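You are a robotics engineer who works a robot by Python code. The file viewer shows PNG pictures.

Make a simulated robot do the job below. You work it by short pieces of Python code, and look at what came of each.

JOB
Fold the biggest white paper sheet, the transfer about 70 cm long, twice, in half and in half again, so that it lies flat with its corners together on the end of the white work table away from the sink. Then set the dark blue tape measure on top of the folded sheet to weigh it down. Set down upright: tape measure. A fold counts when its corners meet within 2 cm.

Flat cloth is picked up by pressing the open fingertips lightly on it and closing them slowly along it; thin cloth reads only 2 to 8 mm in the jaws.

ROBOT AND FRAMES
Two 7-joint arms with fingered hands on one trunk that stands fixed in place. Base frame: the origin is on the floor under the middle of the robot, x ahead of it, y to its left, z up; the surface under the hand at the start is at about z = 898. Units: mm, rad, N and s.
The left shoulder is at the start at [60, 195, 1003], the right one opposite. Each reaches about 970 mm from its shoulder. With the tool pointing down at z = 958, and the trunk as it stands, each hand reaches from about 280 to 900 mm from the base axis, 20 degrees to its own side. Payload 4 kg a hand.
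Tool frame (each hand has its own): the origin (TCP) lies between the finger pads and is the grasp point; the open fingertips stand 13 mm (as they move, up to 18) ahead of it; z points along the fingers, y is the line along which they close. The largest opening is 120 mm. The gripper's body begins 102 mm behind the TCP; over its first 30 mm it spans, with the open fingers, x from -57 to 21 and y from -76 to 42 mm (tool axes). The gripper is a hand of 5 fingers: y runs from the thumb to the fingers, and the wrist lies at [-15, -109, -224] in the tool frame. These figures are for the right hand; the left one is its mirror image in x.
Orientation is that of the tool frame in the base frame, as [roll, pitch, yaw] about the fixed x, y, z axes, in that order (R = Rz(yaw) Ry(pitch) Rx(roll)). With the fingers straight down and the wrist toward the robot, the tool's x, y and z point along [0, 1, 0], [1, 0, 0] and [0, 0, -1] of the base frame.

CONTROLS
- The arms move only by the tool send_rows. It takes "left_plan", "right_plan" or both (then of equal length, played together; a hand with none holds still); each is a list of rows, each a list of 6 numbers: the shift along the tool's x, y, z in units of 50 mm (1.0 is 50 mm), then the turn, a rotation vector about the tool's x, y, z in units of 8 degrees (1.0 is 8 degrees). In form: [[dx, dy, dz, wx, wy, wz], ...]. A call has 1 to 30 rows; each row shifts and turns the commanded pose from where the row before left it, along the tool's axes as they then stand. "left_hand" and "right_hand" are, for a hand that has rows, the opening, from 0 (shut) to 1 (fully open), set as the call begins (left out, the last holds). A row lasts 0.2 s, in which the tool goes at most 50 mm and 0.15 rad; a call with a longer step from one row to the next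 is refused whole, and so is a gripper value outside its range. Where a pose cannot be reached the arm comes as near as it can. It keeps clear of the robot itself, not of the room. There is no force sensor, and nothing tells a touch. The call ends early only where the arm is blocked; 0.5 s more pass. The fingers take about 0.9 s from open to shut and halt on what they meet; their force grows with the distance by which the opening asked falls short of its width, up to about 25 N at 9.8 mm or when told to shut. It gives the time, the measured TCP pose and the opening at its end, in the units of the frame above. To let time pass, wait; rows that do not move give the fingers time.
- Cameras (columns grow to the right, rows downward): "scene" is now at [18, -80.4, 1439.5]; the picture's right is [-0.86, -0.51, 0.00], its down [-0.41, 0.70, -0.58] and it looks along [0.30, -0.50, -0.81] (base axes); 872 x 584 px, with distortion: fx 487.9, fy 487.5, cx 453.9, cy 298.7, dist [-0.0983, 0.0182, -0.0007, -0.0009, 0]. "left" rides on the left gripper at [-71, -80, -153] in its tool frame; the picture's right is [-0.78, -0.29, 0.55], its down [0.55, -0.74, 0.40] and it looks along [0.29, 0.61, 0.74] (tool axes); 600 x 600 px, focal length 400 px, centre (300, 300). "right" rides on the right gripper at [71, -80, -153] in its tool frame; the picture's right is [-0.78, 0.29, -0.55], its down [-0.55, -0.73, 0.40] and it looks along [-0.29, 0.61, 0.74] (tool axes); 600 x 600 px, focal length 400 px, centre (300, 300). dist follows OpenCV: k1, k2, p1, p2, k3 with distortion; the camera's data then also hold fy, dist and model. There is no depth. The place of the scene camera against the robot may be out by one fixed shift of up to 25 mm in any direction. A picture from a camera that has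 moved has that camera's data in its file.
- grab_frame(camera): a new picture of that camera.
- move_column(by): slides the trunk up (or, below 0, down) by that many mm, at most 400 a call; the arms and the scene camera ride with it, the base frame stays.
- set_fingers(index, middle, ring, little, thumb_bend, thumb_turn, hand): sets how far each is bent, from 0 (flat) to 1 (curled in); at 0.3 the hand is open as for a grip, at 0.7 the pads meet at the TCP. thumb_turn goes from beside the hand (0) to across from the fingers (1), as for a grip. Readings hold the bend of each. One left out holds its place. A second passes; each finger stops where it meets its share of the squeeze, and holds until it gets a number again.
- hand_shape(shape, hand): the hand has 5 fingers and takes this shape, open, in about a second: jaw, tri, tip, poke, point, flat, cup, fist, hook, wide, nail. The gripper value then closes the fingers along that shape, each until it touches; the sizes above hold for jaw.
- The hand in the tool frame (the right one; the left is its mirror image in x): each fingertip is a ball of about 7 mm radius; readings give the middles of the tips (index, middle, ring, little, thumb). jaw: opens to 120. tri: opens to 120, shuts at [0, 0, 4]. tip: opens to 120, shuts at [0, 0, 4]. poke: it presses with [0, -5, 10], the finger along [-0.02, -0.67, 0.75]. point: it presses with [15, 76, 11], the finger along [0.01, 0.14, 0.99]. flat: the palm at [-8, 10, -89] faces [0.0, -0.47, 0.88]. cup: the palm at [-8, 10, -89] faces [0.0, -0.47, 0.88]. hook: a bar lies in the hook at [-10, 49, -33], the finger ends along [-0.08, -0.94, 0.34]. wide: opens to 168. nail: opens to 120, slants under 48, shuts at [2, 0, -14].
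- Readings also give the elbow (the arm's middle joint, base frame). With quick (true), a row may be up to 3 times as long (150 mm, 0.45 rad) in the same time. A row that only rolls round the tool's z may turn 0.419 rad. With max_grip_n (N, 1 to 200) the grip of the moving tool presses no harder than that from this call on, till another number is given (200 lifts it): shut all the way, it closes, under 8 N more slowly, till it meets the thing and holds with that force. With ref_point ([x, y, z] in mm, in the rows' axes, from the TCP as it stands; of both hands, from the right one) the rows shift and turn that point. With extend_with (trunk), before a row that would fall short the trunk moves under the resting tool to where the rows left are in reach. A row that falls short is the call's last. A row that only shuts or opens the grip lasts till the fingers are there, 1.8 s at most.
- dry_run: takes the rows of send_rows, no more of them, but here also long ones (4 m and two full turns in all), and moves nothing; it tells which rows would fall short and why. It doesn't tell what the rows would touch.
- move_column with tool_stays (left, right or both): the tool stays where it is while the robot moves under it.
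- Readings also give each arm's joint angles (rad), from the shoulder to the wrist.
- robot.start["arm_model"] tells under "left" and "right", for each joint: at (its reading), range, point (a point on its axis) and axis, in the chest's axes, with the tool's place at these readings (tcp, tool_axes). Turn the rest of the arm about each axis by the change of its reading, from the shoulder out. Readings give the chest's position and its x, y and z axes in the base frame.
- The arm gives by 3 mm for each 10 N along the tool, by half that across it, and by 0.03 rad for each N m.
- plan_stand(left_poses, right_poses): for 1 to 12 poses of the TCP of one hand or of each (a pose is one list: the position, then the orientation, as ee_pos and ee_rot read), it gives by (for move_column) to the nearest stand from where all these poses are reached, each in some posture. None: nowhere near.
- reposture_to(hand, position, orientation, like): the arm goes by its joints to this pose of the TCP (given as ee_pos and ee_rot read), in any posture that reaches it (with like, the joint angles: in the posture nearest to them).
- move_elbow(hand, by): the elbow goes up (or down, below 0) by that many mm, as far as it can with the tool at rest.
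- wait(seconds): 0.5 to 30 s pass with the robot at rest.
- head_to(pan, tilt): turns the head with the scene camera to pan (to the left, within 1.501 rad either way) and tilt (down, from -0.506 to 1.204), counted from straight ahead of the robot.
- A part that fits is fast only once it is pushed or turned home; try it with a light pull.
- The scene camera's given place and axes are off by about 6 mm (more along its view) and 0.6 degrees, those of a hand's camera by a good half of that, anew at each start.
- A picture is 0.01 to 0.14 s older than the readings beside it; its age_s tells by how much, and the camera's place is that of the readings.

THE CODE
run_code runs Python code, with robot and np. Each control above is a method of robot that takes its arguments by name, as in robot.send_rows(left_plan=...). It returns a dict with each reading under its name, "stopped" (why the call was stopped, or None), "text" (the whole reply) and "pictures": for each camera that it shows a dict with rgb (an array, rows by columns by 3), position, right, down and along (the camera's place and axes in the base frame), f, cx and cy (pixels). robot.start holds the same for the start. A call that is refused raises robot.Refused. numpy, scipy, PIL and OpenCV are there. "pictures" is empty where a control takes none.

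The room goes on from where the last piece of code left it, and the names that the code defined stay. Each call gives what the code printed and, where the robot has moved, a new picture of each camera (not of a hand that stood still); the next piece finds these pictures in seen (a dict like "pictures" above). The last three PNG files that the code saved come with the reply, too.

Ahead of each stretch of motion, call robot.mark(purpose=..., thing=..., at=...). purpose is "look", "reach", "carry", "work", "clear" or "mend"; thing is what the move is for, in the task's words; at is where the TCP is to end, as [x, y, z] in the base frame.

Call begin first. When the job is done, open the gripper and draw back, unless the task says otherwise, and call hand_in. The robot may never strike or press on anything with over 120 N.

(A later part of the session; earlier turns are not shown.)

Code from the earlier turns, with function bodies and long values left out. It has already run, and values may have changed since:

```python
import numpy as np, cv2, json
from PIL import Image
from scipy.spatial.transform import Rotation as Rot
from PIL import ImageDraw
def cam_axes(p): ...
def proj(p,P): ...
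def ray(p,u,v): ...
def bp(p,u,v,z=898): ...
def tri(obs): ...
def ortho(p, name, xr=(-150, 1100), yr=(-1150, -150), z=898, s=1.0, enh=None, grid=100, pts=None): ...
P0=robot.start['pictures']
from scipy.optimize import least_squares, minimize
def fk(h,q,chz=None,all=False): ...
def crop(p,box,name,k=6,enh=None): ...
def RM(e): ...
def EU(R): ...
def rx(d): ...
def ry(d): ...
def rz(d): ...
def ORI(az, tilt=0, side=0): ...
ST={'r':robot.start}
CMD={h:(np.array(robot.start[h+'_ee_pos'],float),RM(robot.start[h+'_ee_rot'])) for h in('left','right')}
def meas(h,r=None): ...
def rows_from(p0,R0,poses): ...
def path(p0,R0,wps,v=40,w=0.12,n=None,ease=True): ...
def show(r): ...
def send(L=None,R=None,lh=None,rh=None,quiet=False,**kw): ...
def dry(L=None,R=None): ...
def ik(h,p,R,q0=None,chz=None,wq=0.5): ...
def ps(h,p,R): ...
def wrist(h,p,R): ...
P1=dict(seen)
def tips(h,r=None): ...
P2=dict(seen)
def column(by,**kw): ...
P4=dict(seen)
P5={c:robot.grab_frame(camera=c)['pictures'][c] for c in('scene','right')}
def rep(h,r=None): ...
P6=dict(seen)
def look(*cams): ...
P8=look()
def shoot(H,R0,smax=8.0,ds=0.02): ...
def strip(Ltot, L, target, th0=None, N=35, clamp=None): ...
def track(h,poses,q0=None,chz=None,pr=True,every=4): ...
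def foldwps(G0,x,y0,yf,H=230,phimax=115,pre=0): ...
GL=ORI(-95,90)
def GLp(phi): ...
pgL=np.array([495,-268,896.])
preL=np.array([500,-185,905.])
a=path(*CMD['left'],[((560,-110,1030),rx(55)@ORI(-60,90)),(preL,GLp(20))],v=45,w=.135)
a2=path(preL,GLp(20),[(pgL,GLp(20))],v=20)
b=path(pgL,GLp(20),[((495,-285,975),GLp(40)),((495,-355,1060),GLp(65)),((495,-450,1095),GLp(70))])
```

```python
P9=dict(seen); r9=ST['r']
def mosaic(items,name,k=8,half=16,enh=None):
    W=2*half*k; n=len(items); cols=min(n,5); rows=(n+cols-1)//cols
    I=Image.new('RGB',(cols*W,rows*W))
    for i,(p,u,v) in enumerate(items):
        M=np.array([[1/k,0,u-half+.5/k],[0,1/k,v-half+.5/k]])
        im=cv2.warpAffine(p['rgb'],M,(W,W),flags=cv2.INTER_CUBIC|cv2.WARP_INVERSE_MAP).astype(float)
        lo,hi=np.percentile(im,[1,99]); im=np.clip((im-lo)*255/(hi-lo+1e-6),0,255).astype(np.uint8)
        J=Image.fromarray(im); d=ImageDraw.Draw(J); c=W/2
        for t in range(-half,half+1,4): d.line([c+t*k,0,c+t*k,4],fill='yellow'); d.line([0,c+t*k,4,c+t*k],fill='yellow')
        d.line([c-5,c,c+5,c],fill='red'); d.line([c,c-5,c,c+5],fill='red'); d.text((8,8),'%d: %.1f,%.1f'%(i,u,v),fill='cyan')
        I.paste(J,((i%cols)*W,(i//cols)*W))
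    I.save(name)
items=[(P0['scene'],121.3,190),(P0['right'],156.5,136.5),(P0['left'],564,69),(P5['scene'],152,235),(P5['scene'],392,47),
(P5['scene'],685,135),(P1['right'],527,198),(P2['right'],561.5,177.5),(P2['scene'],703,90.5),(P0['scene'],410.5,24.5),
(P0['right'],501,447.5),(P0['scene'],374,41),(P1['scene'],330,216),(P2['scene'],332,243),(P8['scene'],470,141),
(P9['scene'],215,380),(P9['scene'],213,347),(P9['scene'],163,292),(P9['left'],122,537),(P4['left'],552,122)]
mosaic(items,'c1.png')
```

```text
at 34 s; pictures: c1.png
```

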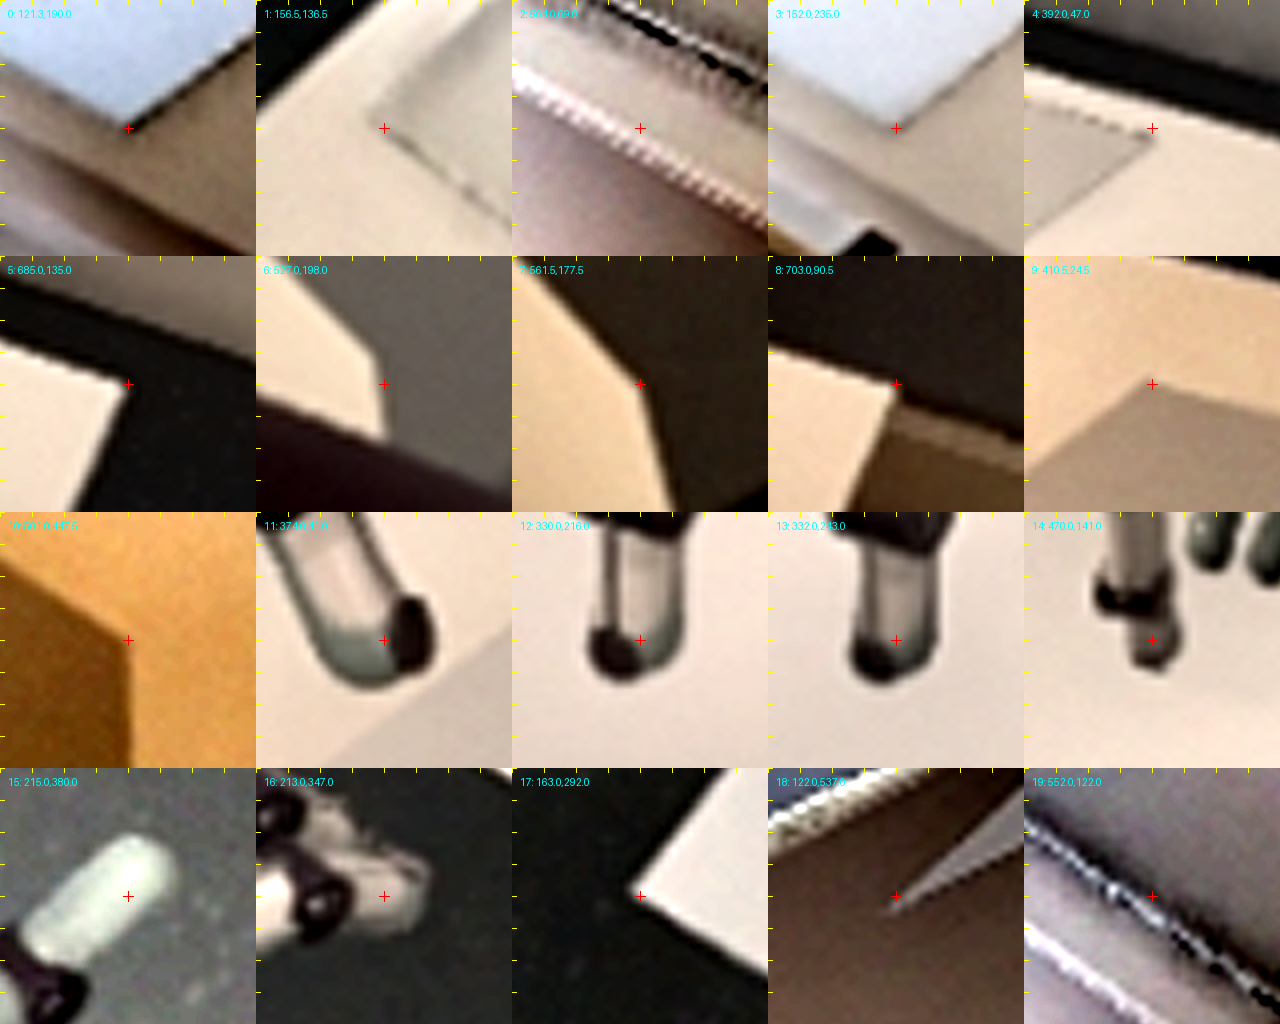

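```python
def corr(p,c):
    q=dict(p); A=cam_axes(p); A2=Rot.from_rotvec(c[3:6]).as_matrix()@A
    q['position']=np.array(p['position'])+c[:3]@A; q['right'],q['down'],q['along']=A2
    return q
known=[('scene',P0['scene'],tips('right',robot.start)[4],(373,41.3)),('scene',P1['scene'],np.array([401.1,-463.6,970.6])+RM([3.114,.001,.004])@[0.7,-67.6,1.7],(330,215)),
('scene',P2['scene'],np.array([412.8,-398,906]),(332.3,242.7)),('scene',P8['scene'],np.array([423.5,-842.3,907]),(470.3,141.3)),
('scene',P9['scene'],tips('left',r9)[4],(216,377.3)),('scene',P9['scene'],tips('left',r9)[0],(214.3,347.5))]
F0={'mat':(808,-319,898),'tc':(33,-1121,898),'D':(701,-1042,898),'green':(742,-499,898),'A':(690,-247,894),'dc':(1178,-361,900),'btn':(1000,-350,965)}
fixz={'mat':899,'tc':898,'D':898.5,'green':898}
obs=[('scene',P0['scene'],'mat',(121.5,190.3)),('right',P0['right'],'mat',(155,135.7)),('scene',P5['scene'],'mat',(152,235.5)),
('scene',P5['scene'],'tc',(685,135.2)),('right',P1['right'],'tc',(525.7,194.2)),('right',P2['right'],'tc',(561.5,177.8)),('scene',P2['scene'],'tc',(703.3,91)),
('scene',P0['scene'],'D',(410.3,24.3)),('right',P0['right'],'D',(501,448)),('scene',P0['scene'],'green',(224,142)),('right',P0['right'],'green',(248.5,246)),
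('scene',P9['scene'],'A',(162.7,291)),('left',P9['left'],'A',(119.5,539.5)),('scene',P0['scene'],'dc',(31.5,118)),('right',P0['right'],'dc',(273,58.5)),
('scene',P0['scene'],'btn',(54.5,117.5)),('right',P0['right'],'btn',(248.5,61.5)),('left',P4['left'],'btn',(506,21))]
htips=[('right',P6['right'],None)]
names=list(F0); ci={'scene':0,'right':6,'left':12}
# hand cameras see their own fingertips
r6p,r6R=np.array([427.1,-883.3,910.4]),RM([3.123,-.003,.025])
for t,uv in[([6,38,5],(296,319.5)),([-11,38,5],(321,336)),([-27,38,0],(350.5,348.5)),([0,-39,4],(251,475))]: known.append(('right',P6['right'],r6p+r6R@t,uv))
for i,uv in[(0,(306,323)),(1,(283,341)),(4,(346,459))]: known.append(('left',P9['left'],tips('left',r9)[i],uv))
def res(x):
    o=[]
    for c,p,X,uv in known: o+=list((proj(corr(p,x[ci[c]:ci[c]+6]),X)-uv)/(1.0 if c=='scene' else 2.0))
    for c,p,n,uv in obs: o+=list((proj(corr(p,x[ci[c]:ci[c]+6]),x[18+3*names.index(n):][:3])-uv)/(0.8 if c=='scene' else 1.2))
    for n,z in fixz.items(): o.append((x[18+3*names.index(n)+2]-z)/0.7)
    o+=list(x[0:3]/15)+list(x[3:6]/.01)+list(x[6:9]/3)+list(x[9:12]/.005)+list(x[12:15]/3)+list(x[15:18]/.005)
    return np.array(o)
s_=least_squares(res,np.r_[np.zeros(18),np.array([F0[n] for n in names],float).ravel()],loss='soft_l1')
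CAL={c:s_.x[i:i+6] for c,i in ci.items()}
for c in CAL: print(c,CAL[c][:3].round(1),np.degrees(CAL[c][3:]).round(2))
for n in names: print(n,s_.x[18+3*names.index(n):][:3].round(1))
print(res(s_.x).round(1))
def C(P): return {c:corr(p,CAL[c]) for c,p in P.items()}
def look(*cams):
    return C({c:robot.grab_frame(camera=c)['pictures'][c] for c in (cams or ('scene','right','left'))})
Q=C(P9)
print('edge',[bp(Q['scene'],u,v,894).round() for u,v in[(162.7,291),(300,372),(420,441)]])
def bpy(p,u,v,y): d=ray(p,u,v);o=np.array(p['position']); return o+d*(y-o[1])/d[1]
def bpx(p,u,v,x): d=ray(p,u,v);o=np.array(p['position']); return o+d*(x-o[0])/d[0]
print([bpy(Q['left'],u,v,-248).round() for u,v in[(307,444),(599,286)]])
ortho(Q['scene'],'o_s.png',xr=(-50,900),yr=(-1200,-150),enh=(60,220))
```

```text
scene [-9.8  8.3  5.2] [ 0.05 -0.64 -0.24]
right [-1.4  1.   0.2] [-0.08 -0.21 -0.04]
left [-0.5  1.8 -2.1] [ 0.14  0.11 -0.02]
mat [ 805.6 -317.   899. ]
tc [   30.4 -1127.9   897.9]
D [  700.8 -1044.5   898.5]
green [ 744.4 -498.2  898. ]
A [ 693.5 -242.3  886.8]
dc [1174.  -362.5  900.4]
btn [ 995.8 -350.2  963.2]
[ 0.2  0.1 -0.9  0.6 -0.2 -0.4  0.3 -0.8  0.3  1.3 -0.8 -0.2 -0.2  0.3
 -0.1  0.6 -0.6  0.7  0.5 -0.8  0.7 -0.7 -0.2 -0.1 -0.2  0.9  0.1  0.
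 -0.1 -0.1  0.  -0.1 -0.4 -0.2 -0.2  0.1  0.6  0.   0.2 -0.1 -0.2  0.5
  0.5  0.1  0.8  0.  -0.1 -1.4  0.1  0.  -0.1 -0.  -0.2 -0.2 -0.2  0.4
  0.3 -0.2 -0.  -0.2 -0.2  0.1 -0.  -0.2  0.  -0.1 -0.7  0.6  0.3  0.1
 -1.1 -0.4 -0.5  0.3  0.1 -0.3 -0.7 -0.1 -0.2  0.6 -0.7  0.5  0.4 -0.1]
edge [array([ 686., -240.,  894.]), array([ 383., -245.,  894.]), array([ 174., -247.,  894.])]
[array([ 541., -248.,  886.]), array([ 359., -248.,  889.])]
at 34 s; pictures: o_s.png
```

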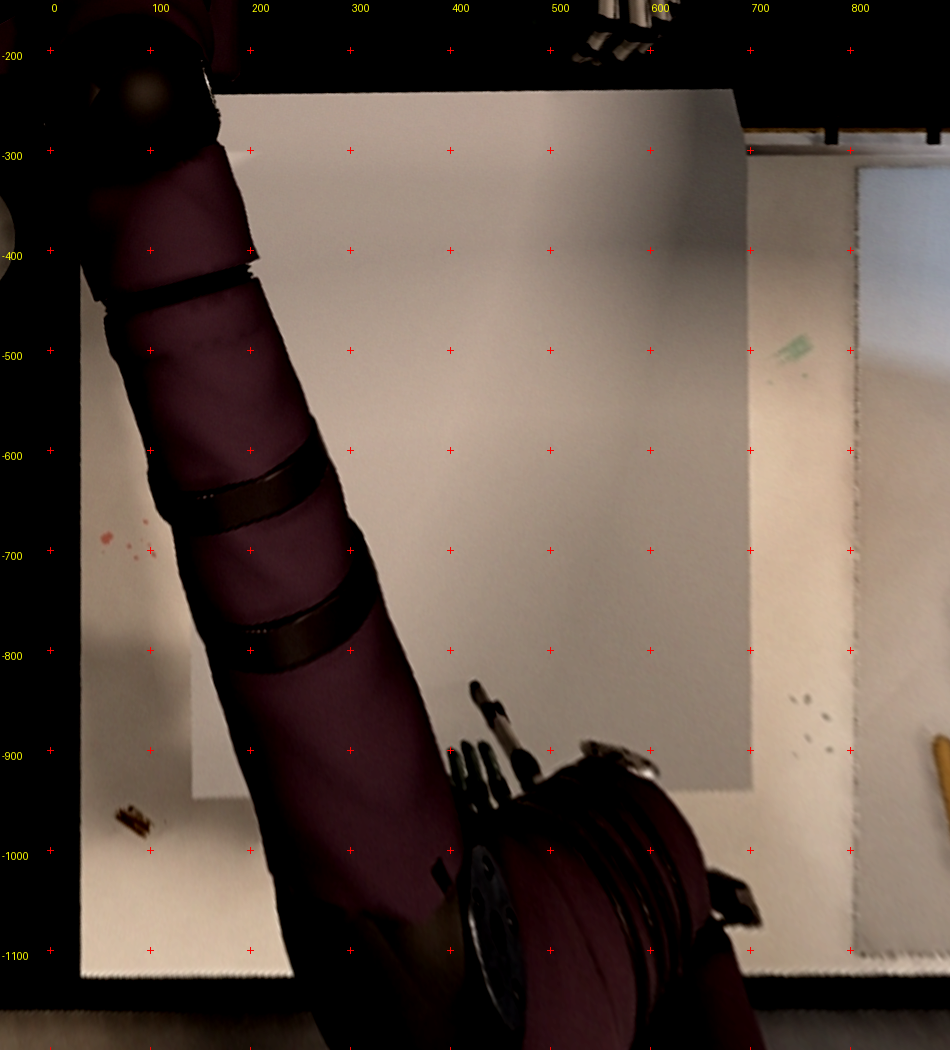

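```python
pgL=np.array([500,-266,891.])
robot.mark(purpose='reach',thing='near edge of the big white paper sheet',at=list(map(float,pgL)))
r=send(L=path(*CMD['left'],[((500,-225,893),GLp(20)),(pgL,GLp(20))],v=22),quiet=True); rep('left')
r=send(L=[CMD['left']],lh=0.0,max_grip_n=12); rep('left')
```

```text
left [ 498.5 -264.3  894.9] err [-1.5  1.7  3.9] w 53.5 tipz [926.  924.6 927.1 933.3 860.1] tool [[-6.5, 34.3, 3.9], [11.1, 33.9, 5.2], [0.1, -35.8, 3.5]]
left [ 498.5 -263.9  894.8] [ 1.919  0.031 -0.076] w 0.0 err [-1.5  2.1  3.8] 0.4 q [-0.2   1.34  0.07  1.71 -1.43 -1.44  0.13] elb [ 403.  142. 1176.]
right [ 422.9 -864.5  911.2] [-3.14e+00 -1.00e-03  2.70e-02] w 42.3 err [ 0.9 -1.5  4.2] 0.2 q [ 1.24  0.73  0.51  1.25 -1.42  0.78  1.44] elb [ 159. -500. 1256.]
clock 39.3 chest [2.8, -1.9, 1111.2] stopped None
left [ 498.5 -263.9  894.8] err [-1.5  2.1  3.8] w 0.0 tipz [893.5 893.6 893.9 901.2 881.4] tool [[-5.9, 0.5, 5.8], [10.7, 1.0, 5.2], [0.6, -12.1, 5.8]]
at 39 s; pictures: scene, left
```

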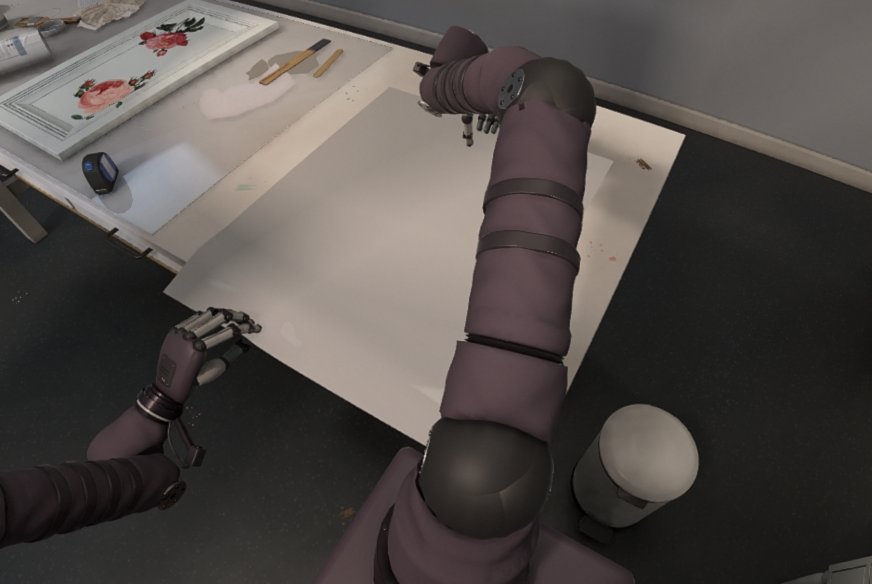

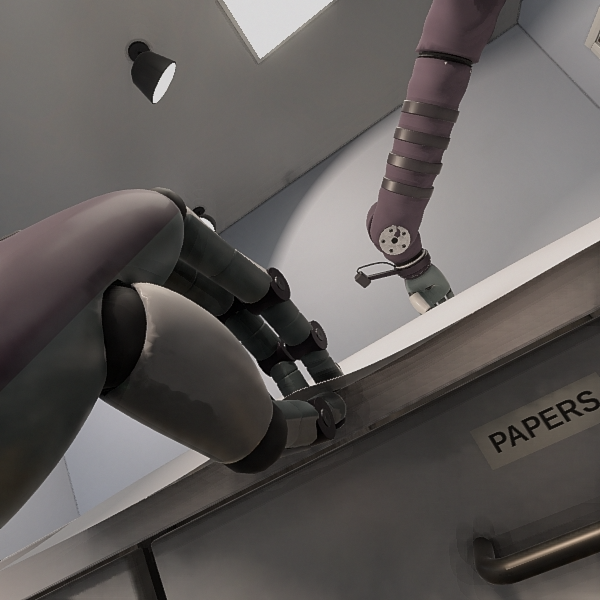

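```python
b=path(*CMD['left'],[((500,-285,965),GLp(35)),((500,-355,1050),GLp(60)),((500,-450,1090),GLp(68))],v=28,w=.1)
robot.mark(purpose='work',thing='first fold of the big white paper sheet',at=[500,-450,1090])
r=send(L=b); rep('left')
```

```text
left [ 499.  -449.2 1092.3] [ 2.759  0.08  -0.026] w 0.0 err [-1.   0.8  2.3] 0.4 q [-0.88  1.12 -0.26  1.12 -1.96 -0.8   1.59] elb [2.780e+02 1.000e+00 1.311e+03]
right [ 423.3 -864.4  911.3] [-3.141e+00 -1.000e-03  2.700e-02] w 42.3 err [ 1.3 -1.4  4.3] 0.2 q [ 1.24  0.73  0.51  1.25 -1.43  0.77  1.44] elb [ 162. -502. 1255.]
clock 42.4 chest [1.6, -3.4, 1112.5] stopped None
left [ 499.  -449.2 1092.3] err [-1.   0.8  2.3] w 0.0 tipz [1087.6 1085.9 1090.2 1103.2 1085.5] tool [[-5.9, 0.5, 5.8], [11.0, 0.8, 6.3], [-0.5, -9.3, 3.7]]
at 43 s; pictures: scene, left
```

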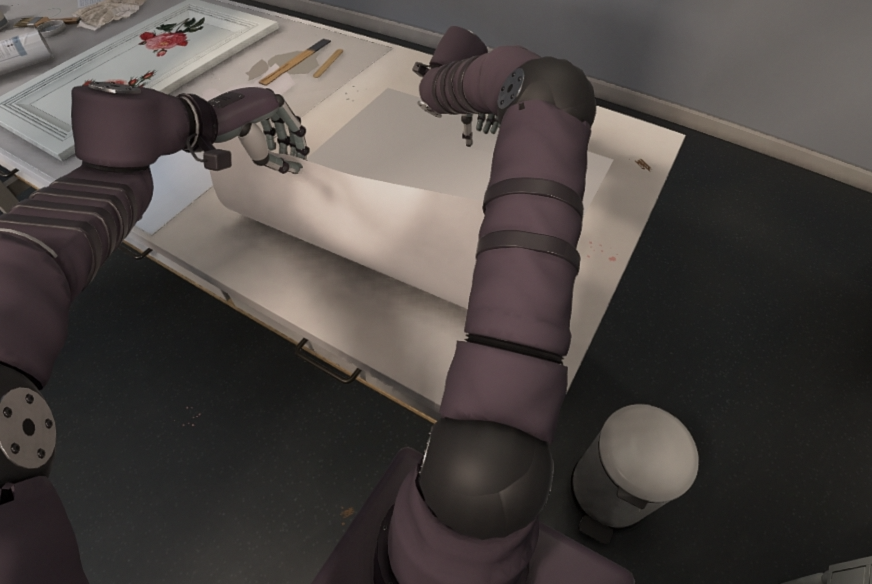

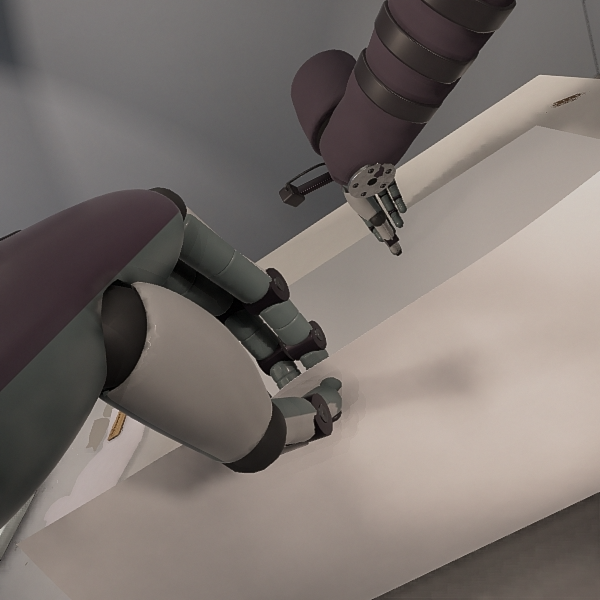

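```python
Q=C(dict(seen)); Q10=Q
crop(Q['scene'],(190,110,510,330),'c1.png',4,enh=(90,220))
crop(Q['left'],(260,120,600,440),'c2.png',3,enh=(70,220))
```

```text
at 43 s; pictures: c1.png, c2.png
```

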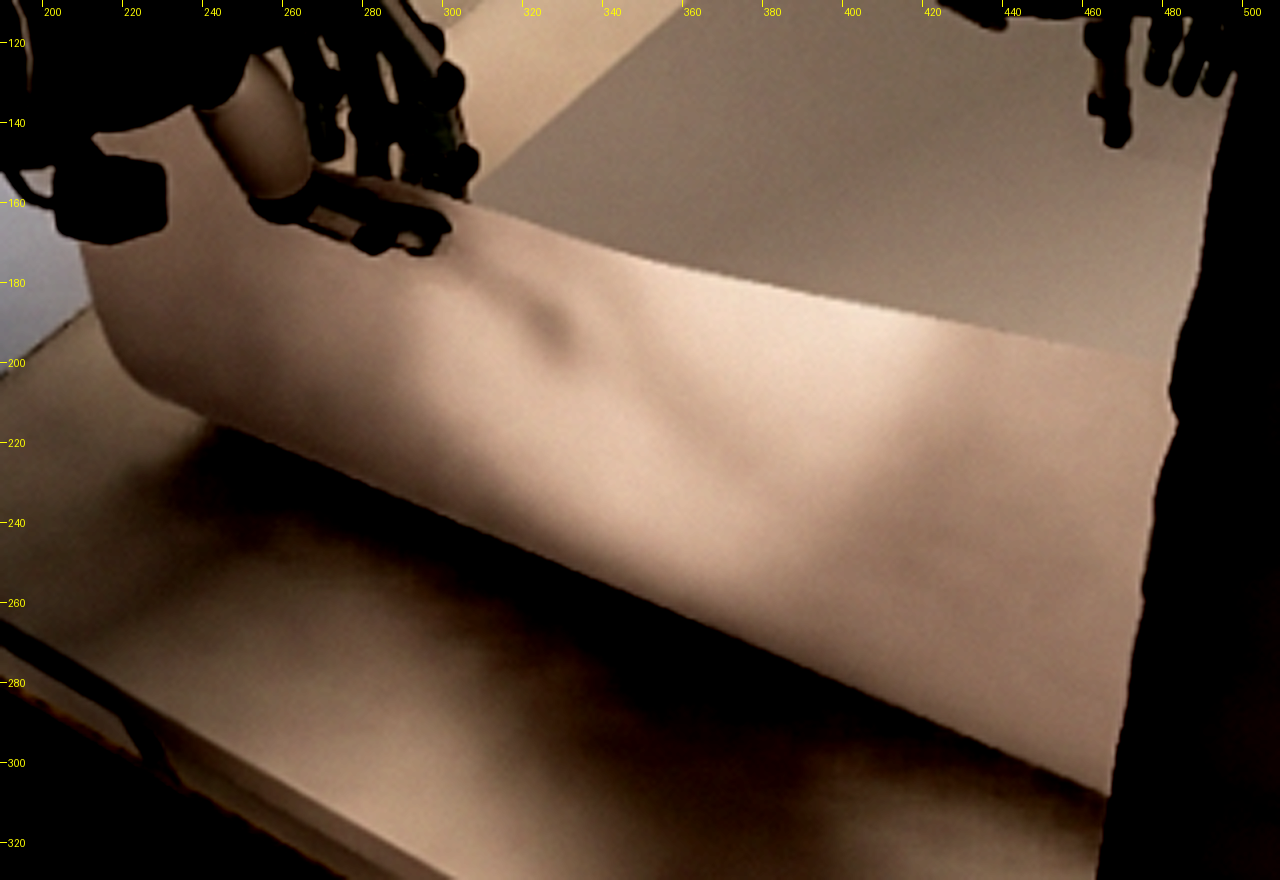

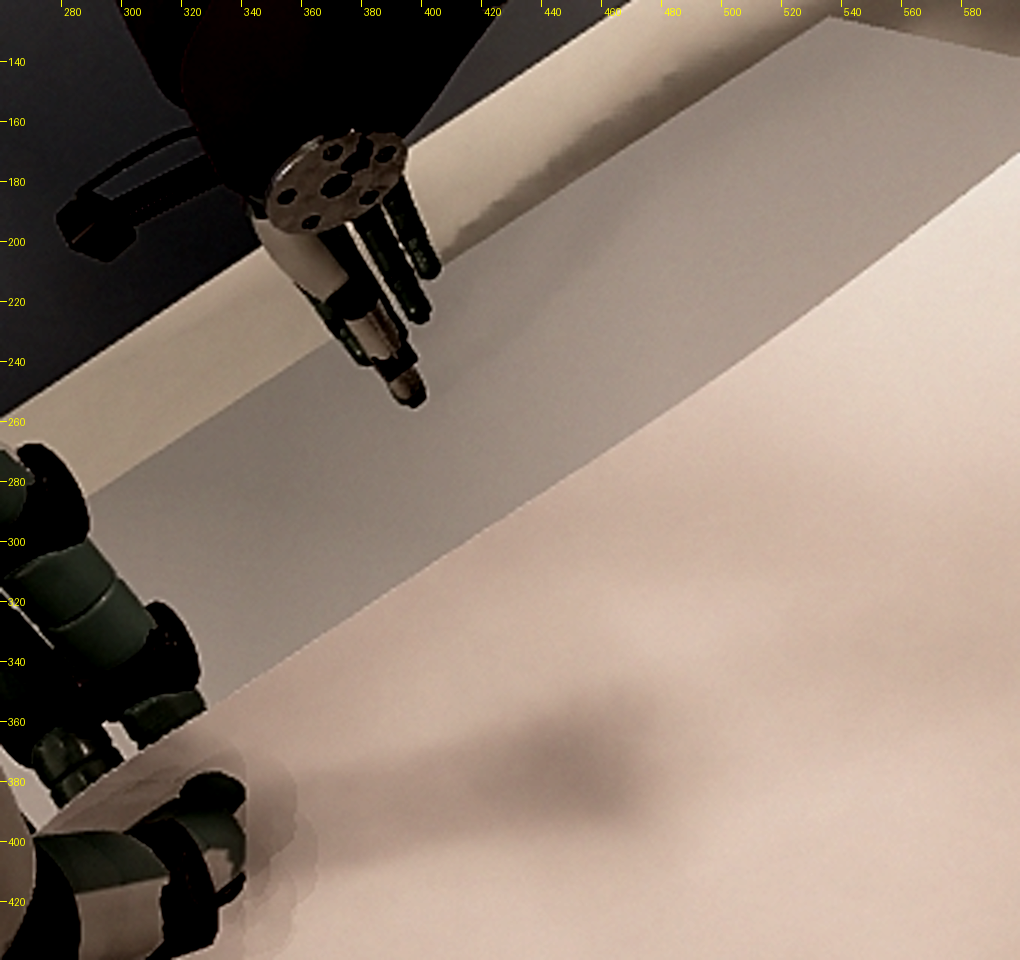

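```python
es=np.array([(306,160),(330,168),(350,174.3),(375,179.5),(400,184.3),(430,190.5),(460,196.5)])
el=np.array([(328,356),(360,336),(400,311),(440,285),(480,258),(520,230),(560,201),(599,171)])
def curve_tri(pa,ea,pb,eb):
    fb=np.poly1d(np.polyfit(eb[:,0],eb[:,1],3)); out=[]
    for u,v in ea:
        d=ray(pa,u,v); ts=np.arange(300,1200,.5); X=np.array(pa['position'])+ts[:,None]*d; uv=proj(pb,X)
        ok=(uv[:,0]>eb[:,0].min()-15)&(uv[:,0]<eb[:,0].max()+40); e=uv[:,1]-fb(uv[:,0])
        i=np.where(ok[:-1]&ok[1:]&(e[:-1]*e[1:]<0))[0]
        out.append([X[j].round() for j in i])
    return out
for o in curve_tri(Q['scene'],es,Q['left'],el): print(o)
print(Q['left']['position'],tips('left').round())
print('corner A', bpx(Q['left'],20,541,692).round())
for u,v in[(209,170),(213,187),(220,200),(228,207)]: print(bpx(Q['scene'],u,v,695).round())
th=None
for tg in[(690,50),(640,130),(560,180),(475,190)]: th,u,z,F=strip(675,68,tg,th)
print(np.c_[u-944,z+898][-18::2].round(),np.degrees(th[-1]))
```

```text
[array([ 479., -449., 1103.])]
[array([ 438., -452., 1103.])]
[array([ 403., -453., 1106.])]
[array([ 374., -468., 1098.])]
[array([ 343., -483., 1091.])]
[]
[]
[ 442.53993549 -312.59194354 1210.08107072] [[ 493. -452. 1088.]
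 [ 509. -453. 1086.]
 [ 527. -450. 1090.]
 [ 542. -448. 1103.]
 [ 498. -442. 1085.]]
corner A [ 692. -446. 1099.]
[ 695. -421. 1018.]
[ 695. -414.  986.]
[ 695. -415.  955.]
[ 695. -423.  932.]
[[-597.  898.]
 [-558.  898.]
 [-520.  897.]
 [-481.  901.]
 [-449.  921.]
 [-434.  956.]
 [-436.  995.]
 [-447. 1032.]
 [-461. 1068.]] 111.82936627061319
at 43 s; pictures: none, as the robot has not moved
```

```python
GR=ORI(-70,90)
def GRp(phi): return rx(phi)@GR
pgR=np.array([413,-452,1087.]); preR=pgR-GRp(95)[:,2]*60
a=path(*CMD['right'],[((418,-835,985),ORI(-88,0,5)),((400,-640,1150),GRp(93)),(preR+[0,-20,12],GRp(95)),(preR,GRp(95))],v=45)
a2=path(preR,GRp(95),[(pgR,GRp(95))],v=20)
print(preR,len(a),dry(R=a+a2))
o=track('right',a+a2,every=3)
```

```text
[ 392.4787914 -456.9139765 1143.1670084] 13 every row is in reach
right fingertips at the last pose, as now bent (base frame): [[421.0, -479.0, 1085.0], [405.0, -478.0, 1079.0], [388.0, -479.0, 1078.0], [369.0, -482.0, 1086.0], [415.0, -422.0, 1088.0]]
   0 [ 421. -857.  931.] e 0 [ 1.26  0.69  0.53  1.28 -1.4   0.76  1.44] elb [ 154. -498. 1269.] wr [ 397. -749. 1155.]
   3 [ 413. -793. 1046.] e 0 [ 1.36  0.35  0.63  1.56 -1.2   0.69  1.46] elb [ 111. -437. 1365.] wr [ 360. -689. 1266.]
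   6 [ 403. -686. 1137.] e 0 [ 1.4  -0.05  0.66  1.84 -0.83  0.6   1.41] elb [  84. -324. 1442.] wr [ 323. -587. 1351.]
   9 [ 395. -562. 1154.] e 0 [ 1.31 -0.36  0.67  2.13 -0.63  0.56  1.48] elb [  57. -218. 1466.] wr [ 305. -467. 1366.]
   12 [ 392. -457. 1143.] e 0 [ 1.23 -0.56  0.78  2.32 -0.53  0.59  1.61] elb [  29. -149. 1463.] wr [ 302. -367. 1357.]
   15 [ 410. -453. 1095.] e 0 [ 1.41 -0.53  0.96  2.4  -0.64  0.44  1.78] elb [  64. -151. 1464.] wr [ 319. -362. 1309.]
   16 [ 413. -452. 1087.] e 0 [ 1.45 -0.52  0.99  2.41 -0.66  0.42  1.81] elb [  72. -151. 1464.] wr [ 323. -362. 1301.]
at 44 s; pictures: scene
```

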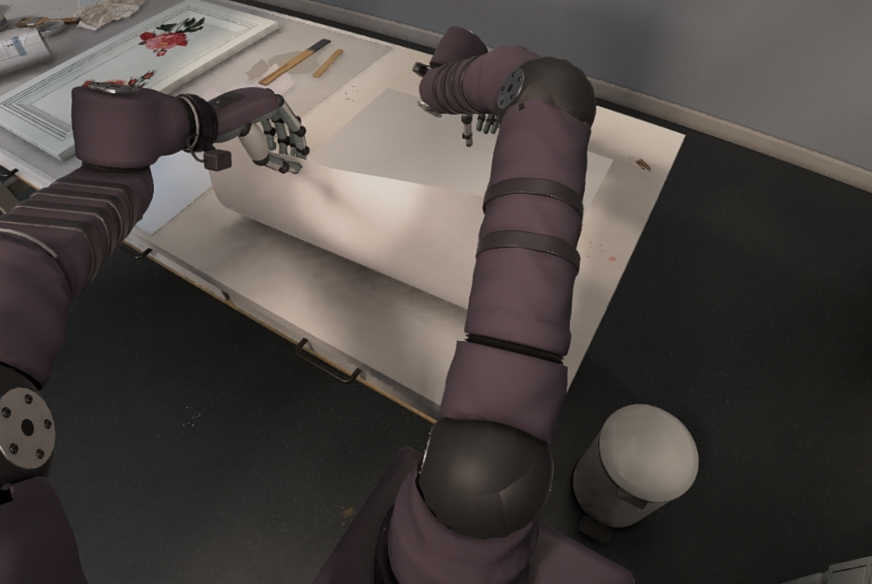

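```python
robot.mark(purpose='reach',thing='lifted edge of the big white paper sheet',at=list(map(float,pgR)))
r=send(R=a[:3],quiet=True)
r=send(R=a[3:],rh=0.65)
```

```text
left [ 498.8 -449.5 1091.9] [ 2.757  0.079 -0.027] w 0.0 err [-1.2  0.5  1.9] 0.3 q [-0.88  1.12 -0.26  1.12 -1.96 -0.8   1.59] elb [2.810e+02 1.000e+00 1.312e+03]
right [ 393.1 -457.1 1147.1] [-3.05  -0.349 -0.029] w 77.3 err [ 0.6 -0.2  3.9] 0.2 q [ 1.28 -0.6   0.81  2.31 -0.44  0.58  1.53] elb [  34. -137. 1460.]
clock 48.3 chest [1.8, -1.4, 1112.8] stopped None
at 48 s; pictures: scene, right
```

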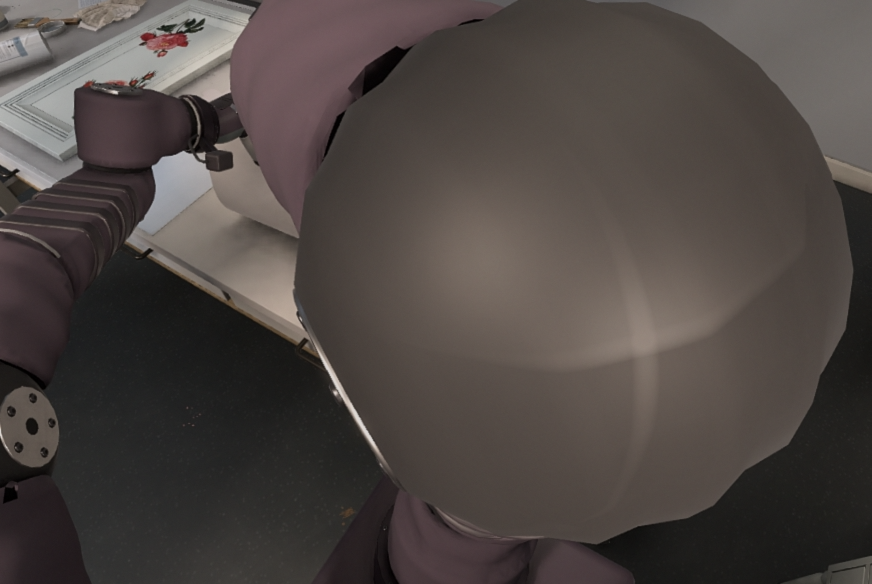

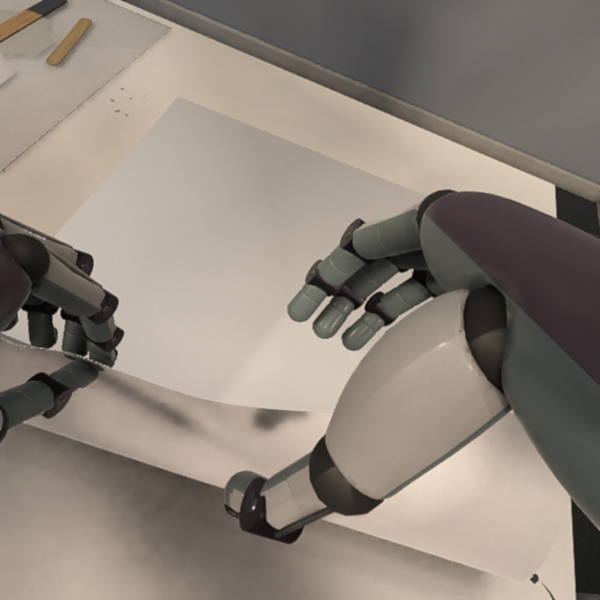

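```python
Q=look('right','left'); Q11=Q
crop(Q['right'],(0,280,400,560),'c1.png',3)
Image.fromarray(Q['left']['rgb']).resize((1200,1200),Image.LANCZOS).save('c2.png')
er=np.array([(112,368),(150,383),(190,396),(220,402),(260,408),(300,411),(333,412)])
for o in curve_tri(Q10['scene'],es,Q['right'],er): print(o)
print('D',bp(Q['right'],180,97).round(), 'edge',bp(Q['right'],418,194).round())
for X in [(413,-452,1087),(415,-453,1104)]: print(proj(Q['right'],X),proj(Q['left'],X))
```

```text
[array([ 476., -447., 1105.])]
[array([ 434., -449., 1107.])]
[array([ 406., -456., 1102.])]
[array([ 373., -468., 1098.])]
[array([ 342., -481., 1093.])]
[]
[]
D [ 698. -938.  898.] edge [ 281. -945.  898.]
[231.65593934 415.94137868] [489.49892318 292.16452938]
[231.43108898 404.84398961] [469.98534796 264.53077657]
at 48 s; pictures: c1.png, c2.png
```

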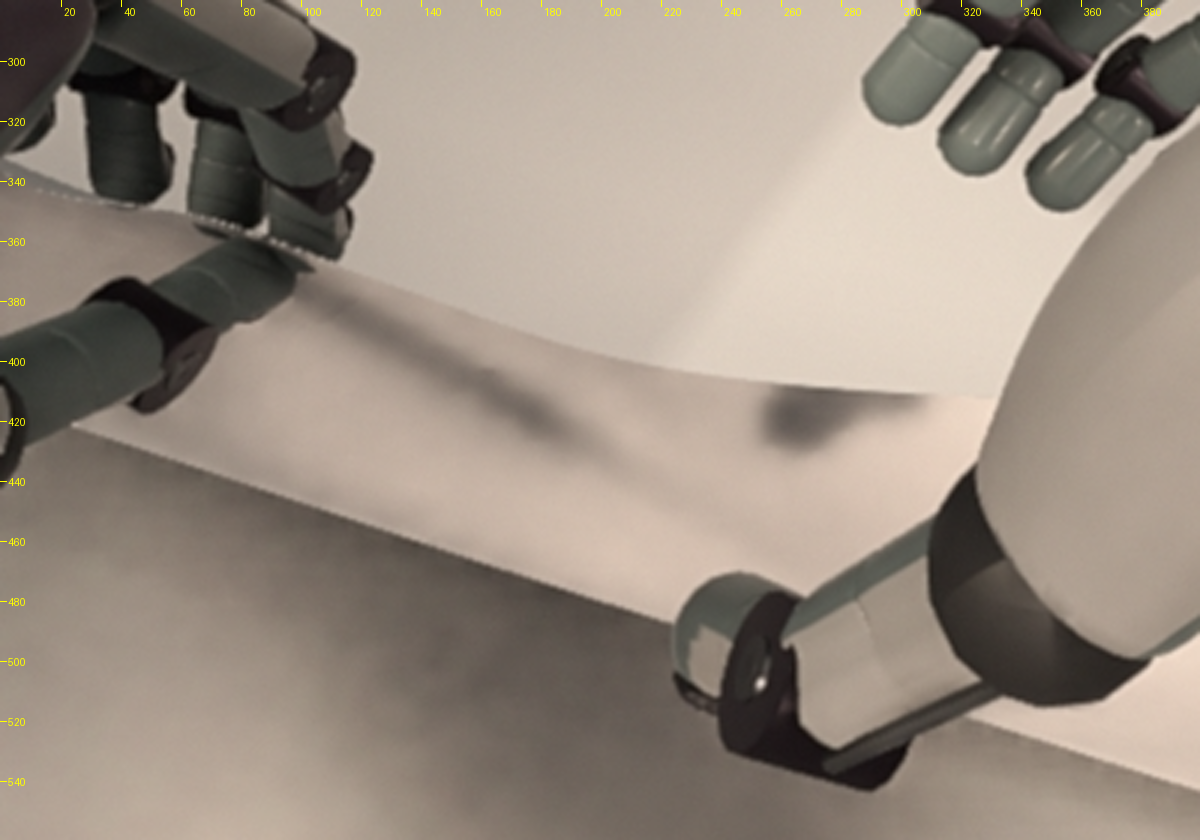

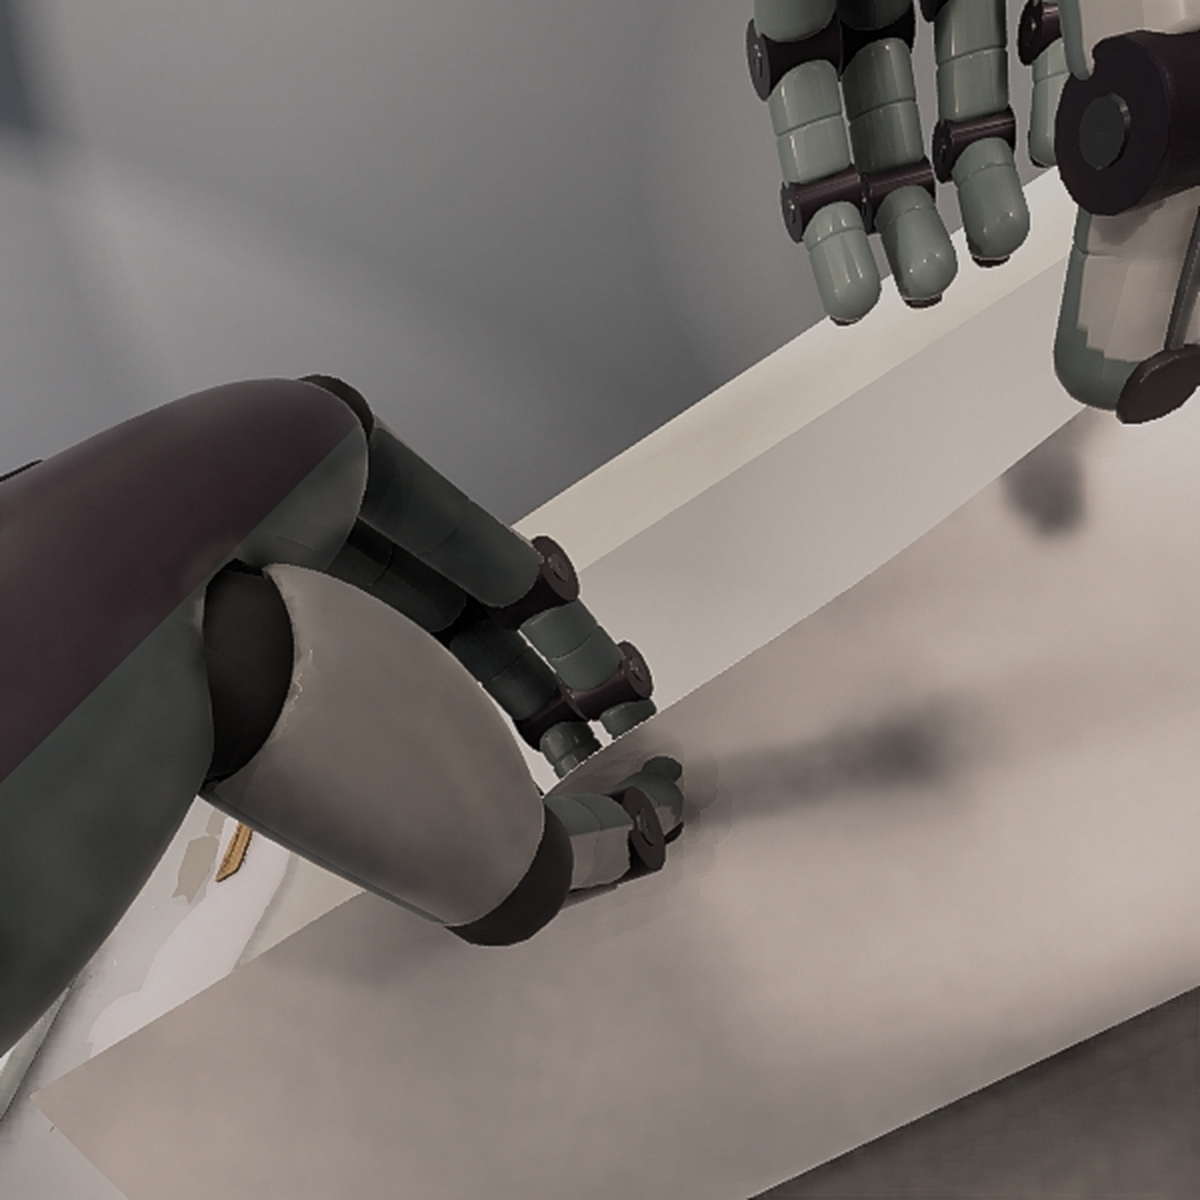

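```python
pgR=np.array([411,-451,1081.])
r=send(R=path(*CMD['right'],[(pgR,GRp(95))],v=22),quiet=True); rep('right')
r=send(R=[CMD['right']],rh=0.0,max_grip_n=7); rep('right')
Q=look('right','left')
Image.fromarray(Q['left']['rgb']).resize((1200,1200),Image.LANCZOS).save('c2.png')
```

```text
right [ 411.8 -448.5 1086.1] err [0.8 2.5 5.1] w 77.3 tipz [1079.9 1073.4 1072.7 1080.6 1086.8] tool [[6.3, 45.7, 4.5], [-11.1, 45.7, 5.1], [-0.1, -46.1, 3.7]]
left [ 498.3 -450.7 1092.6] [ 2.757  0.079 -0.029] w 0.0 err [-1.7 -0.7  2.6] 0.2 q [-0.88  1.12 -0.26  1.12 -1.96 -0.8   1.59] elb [ 280.    4. 1311.]
right [ 412.2 -448.6 1086.5] [-3.047 -0.351 -0.029] w 0.2 err [1.2 2.4 5.5] 0.3 q [ 1.5  -0.57  1.03  2.41 -0.54  0.39  1.71] elb [  80. -136. 1464.]
clock 53.1 chest [2.0, -1.3, 1112.8] stopped None
right [ 412.2 -448.6 1086.5] err [1.2 2.4 5.5] w 0.2 tipz [1081.9 1076.7 1076.1 1085.8 1083.2] tool [[6.6, 3.1, 7.1], [-10.9, 1.3, 6.4], [1.3, -11.3, 5.1]]
at 53 s; pictures: scene, right, c2.png
```

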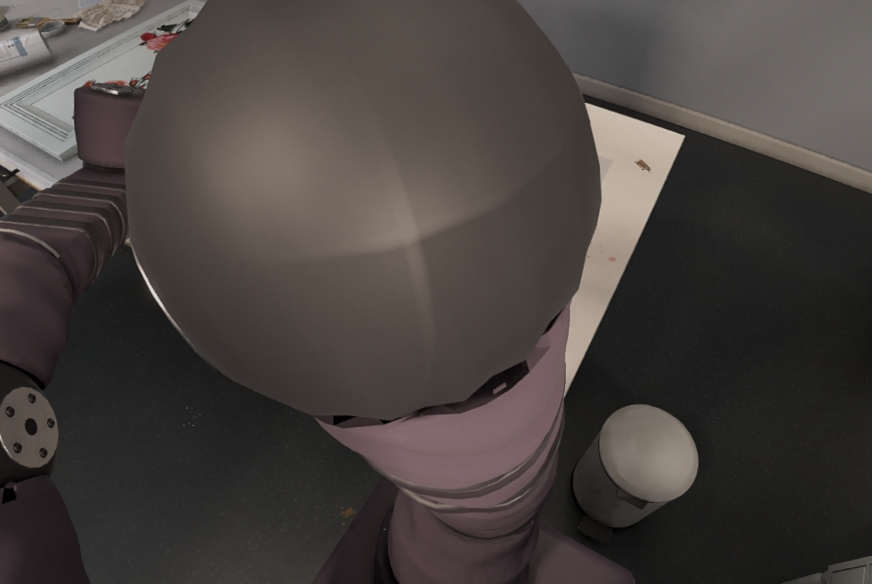

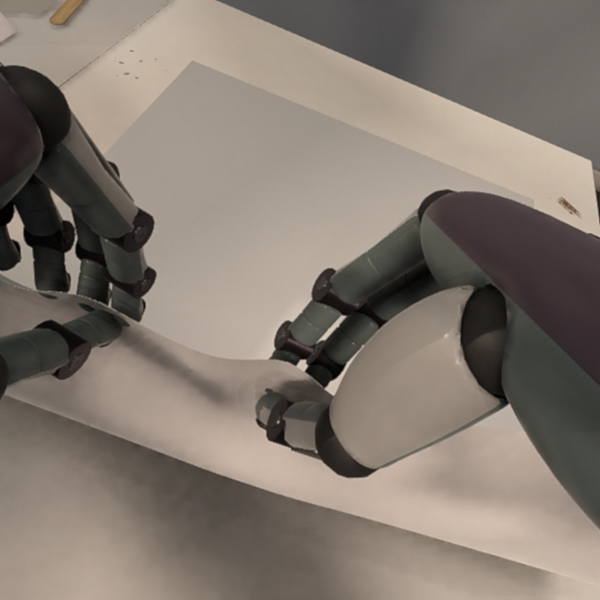

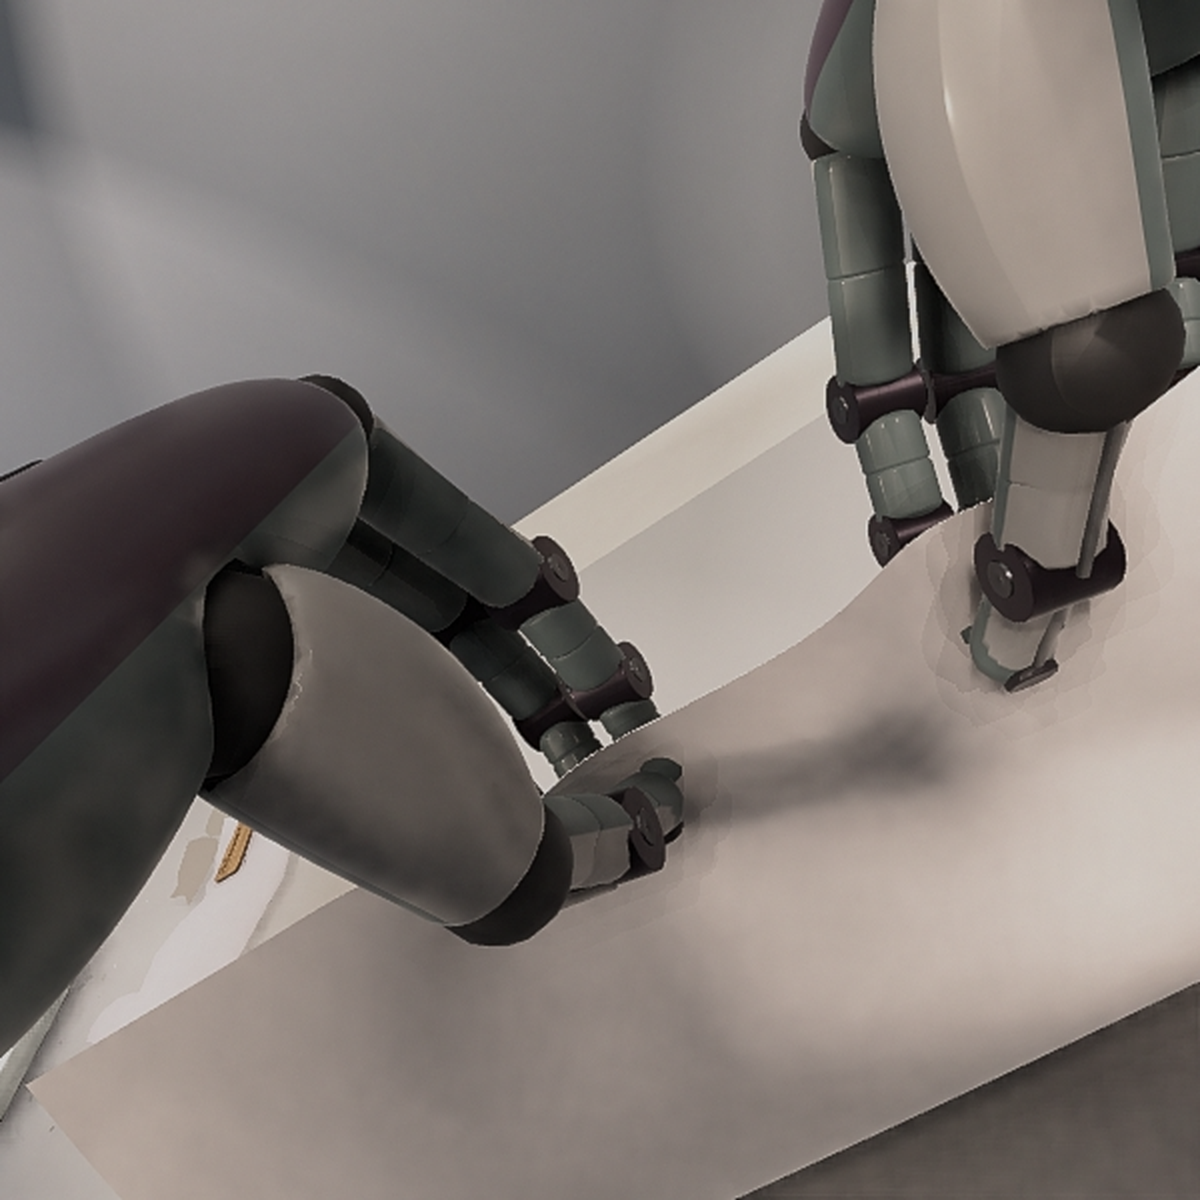

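```python
robot.mark(purpose='clear',thing='lifted edge of the big white paper sheet',at=[520,-420,1150])
r=send(L=[CMD['left']]*2,lh=0.45,quiet=True)
r=send(L=path(*CMD['left'],[((504,-436,1135),GLp(66)),((520,-405,1160),GLp(62))],v=25))
Q=look('right')
Image.fromarray(Q['right']['rgb']).save('c2.png')
```

```text
left [ 520.1 -405.1 1161.5] [ 2.651  0.076 -0.041] w 54.6 err [ 0.1 -0.1  1.5] 0.1 q [-0.81  0.98 -0.23  1.2  -1.91 -0.86  1.51] elb [ 284.   42. 1342.]
right [ 411.9 -448.6 1086.2] [-3.047 -0.351 -0.029] w 0.2 err [0.9 2.4 5.2] 0.3 q [ 1.5  -0.57  1.03  2.41 -0.54  0.39  1.71] elb [  80. -136. 1464.]
clock 56.7 chest [2.0, -1.1, 1112.8] stopped None
at 57 s; pictures: scene, left, c2.png
```

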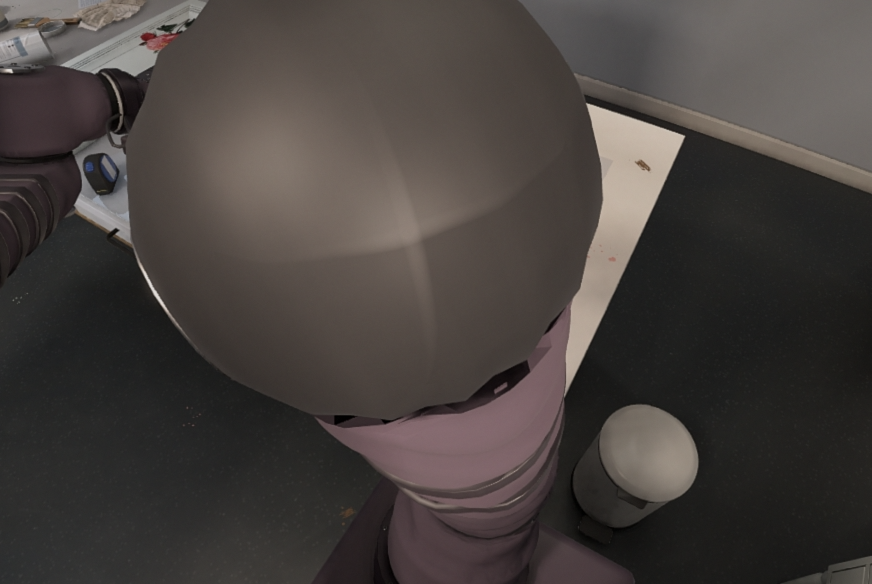

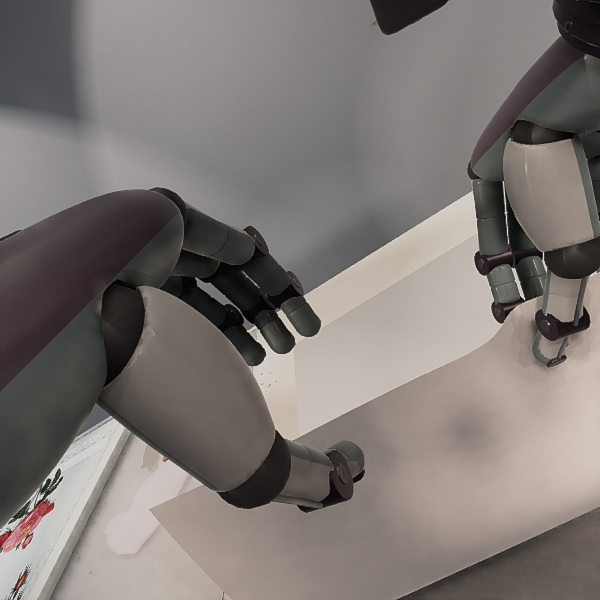

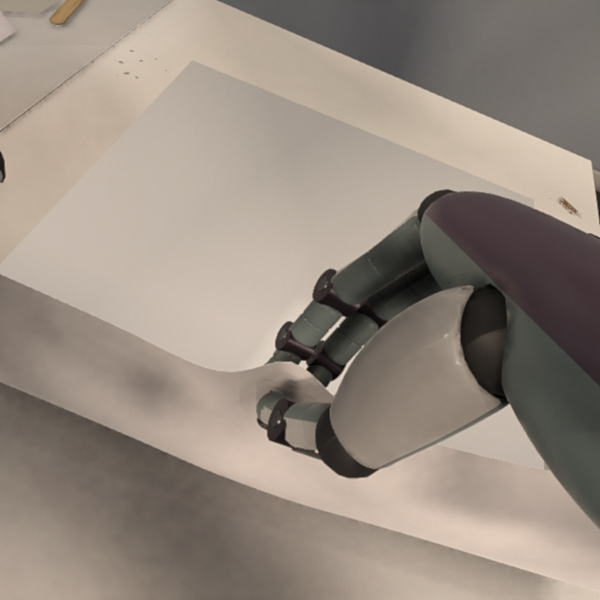

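```python
b=path(*CMD['right'],[((413,-600,1100),GRp(110)),((416,-750,1070),GRp(112)),((418,-850,1015),GRp(106))],v=32,w=.1)
print(dry(R=b+[((419,-905,960),GRp(101)),((419,-915,935),GRp(100))]))
robot.mark(purpose='work',thing='first fold of the big white paper sheet',at=[419,-915,940])
r=send(R=b); rep('right')
Q=look('left'); Image.fromarray(Q['left']['rgb']).save('c2.png')
```

```text
every row is in reach
right fingertips at the last pose, as now bent (base frame): [[429.0, -916.0, 934.0], [412.0, -913.0, 929.0], [395.0, -911.0, 927.0], [376.0, -917.0, 936.0], [423.0, -903.0, 935.0]]
left [ 519.9 -404.2 1161.8] [ 2.651  0.076 -0.041] w 54.6 err [-0.1  0.8  1.8] 0.1 q [-0.81  0.98 -0.23  1.21 -1.91 -0.87  1.51] elb [ 280.   44. 1344.]
right [ 419.3 -848.9 1015.7] [-2.848 -0.335 -0.097] w 0.2 err [1.3 1.1 0.7] 0.2 q [ 1.33  0.61  0.61  1.04 -0.67  0.86  0.99] elb [ 133. -488. 1296.]
clock 60.2 chest [2.1, -3.7, 1113.5] stopped None
right [ 419.3 -848.9 1015.7] err [1.3 1.1 0.7] w 0.2 tipz [1010.3 1007.8 1006.7 1014.7 1014.2] tool [[7.3, 4.2, 7.4], [-11.3, -0.4, 4.8], [-0.1, -10.6, 4.8]]
at 60 s; pictures: scene, right, c2.png
```

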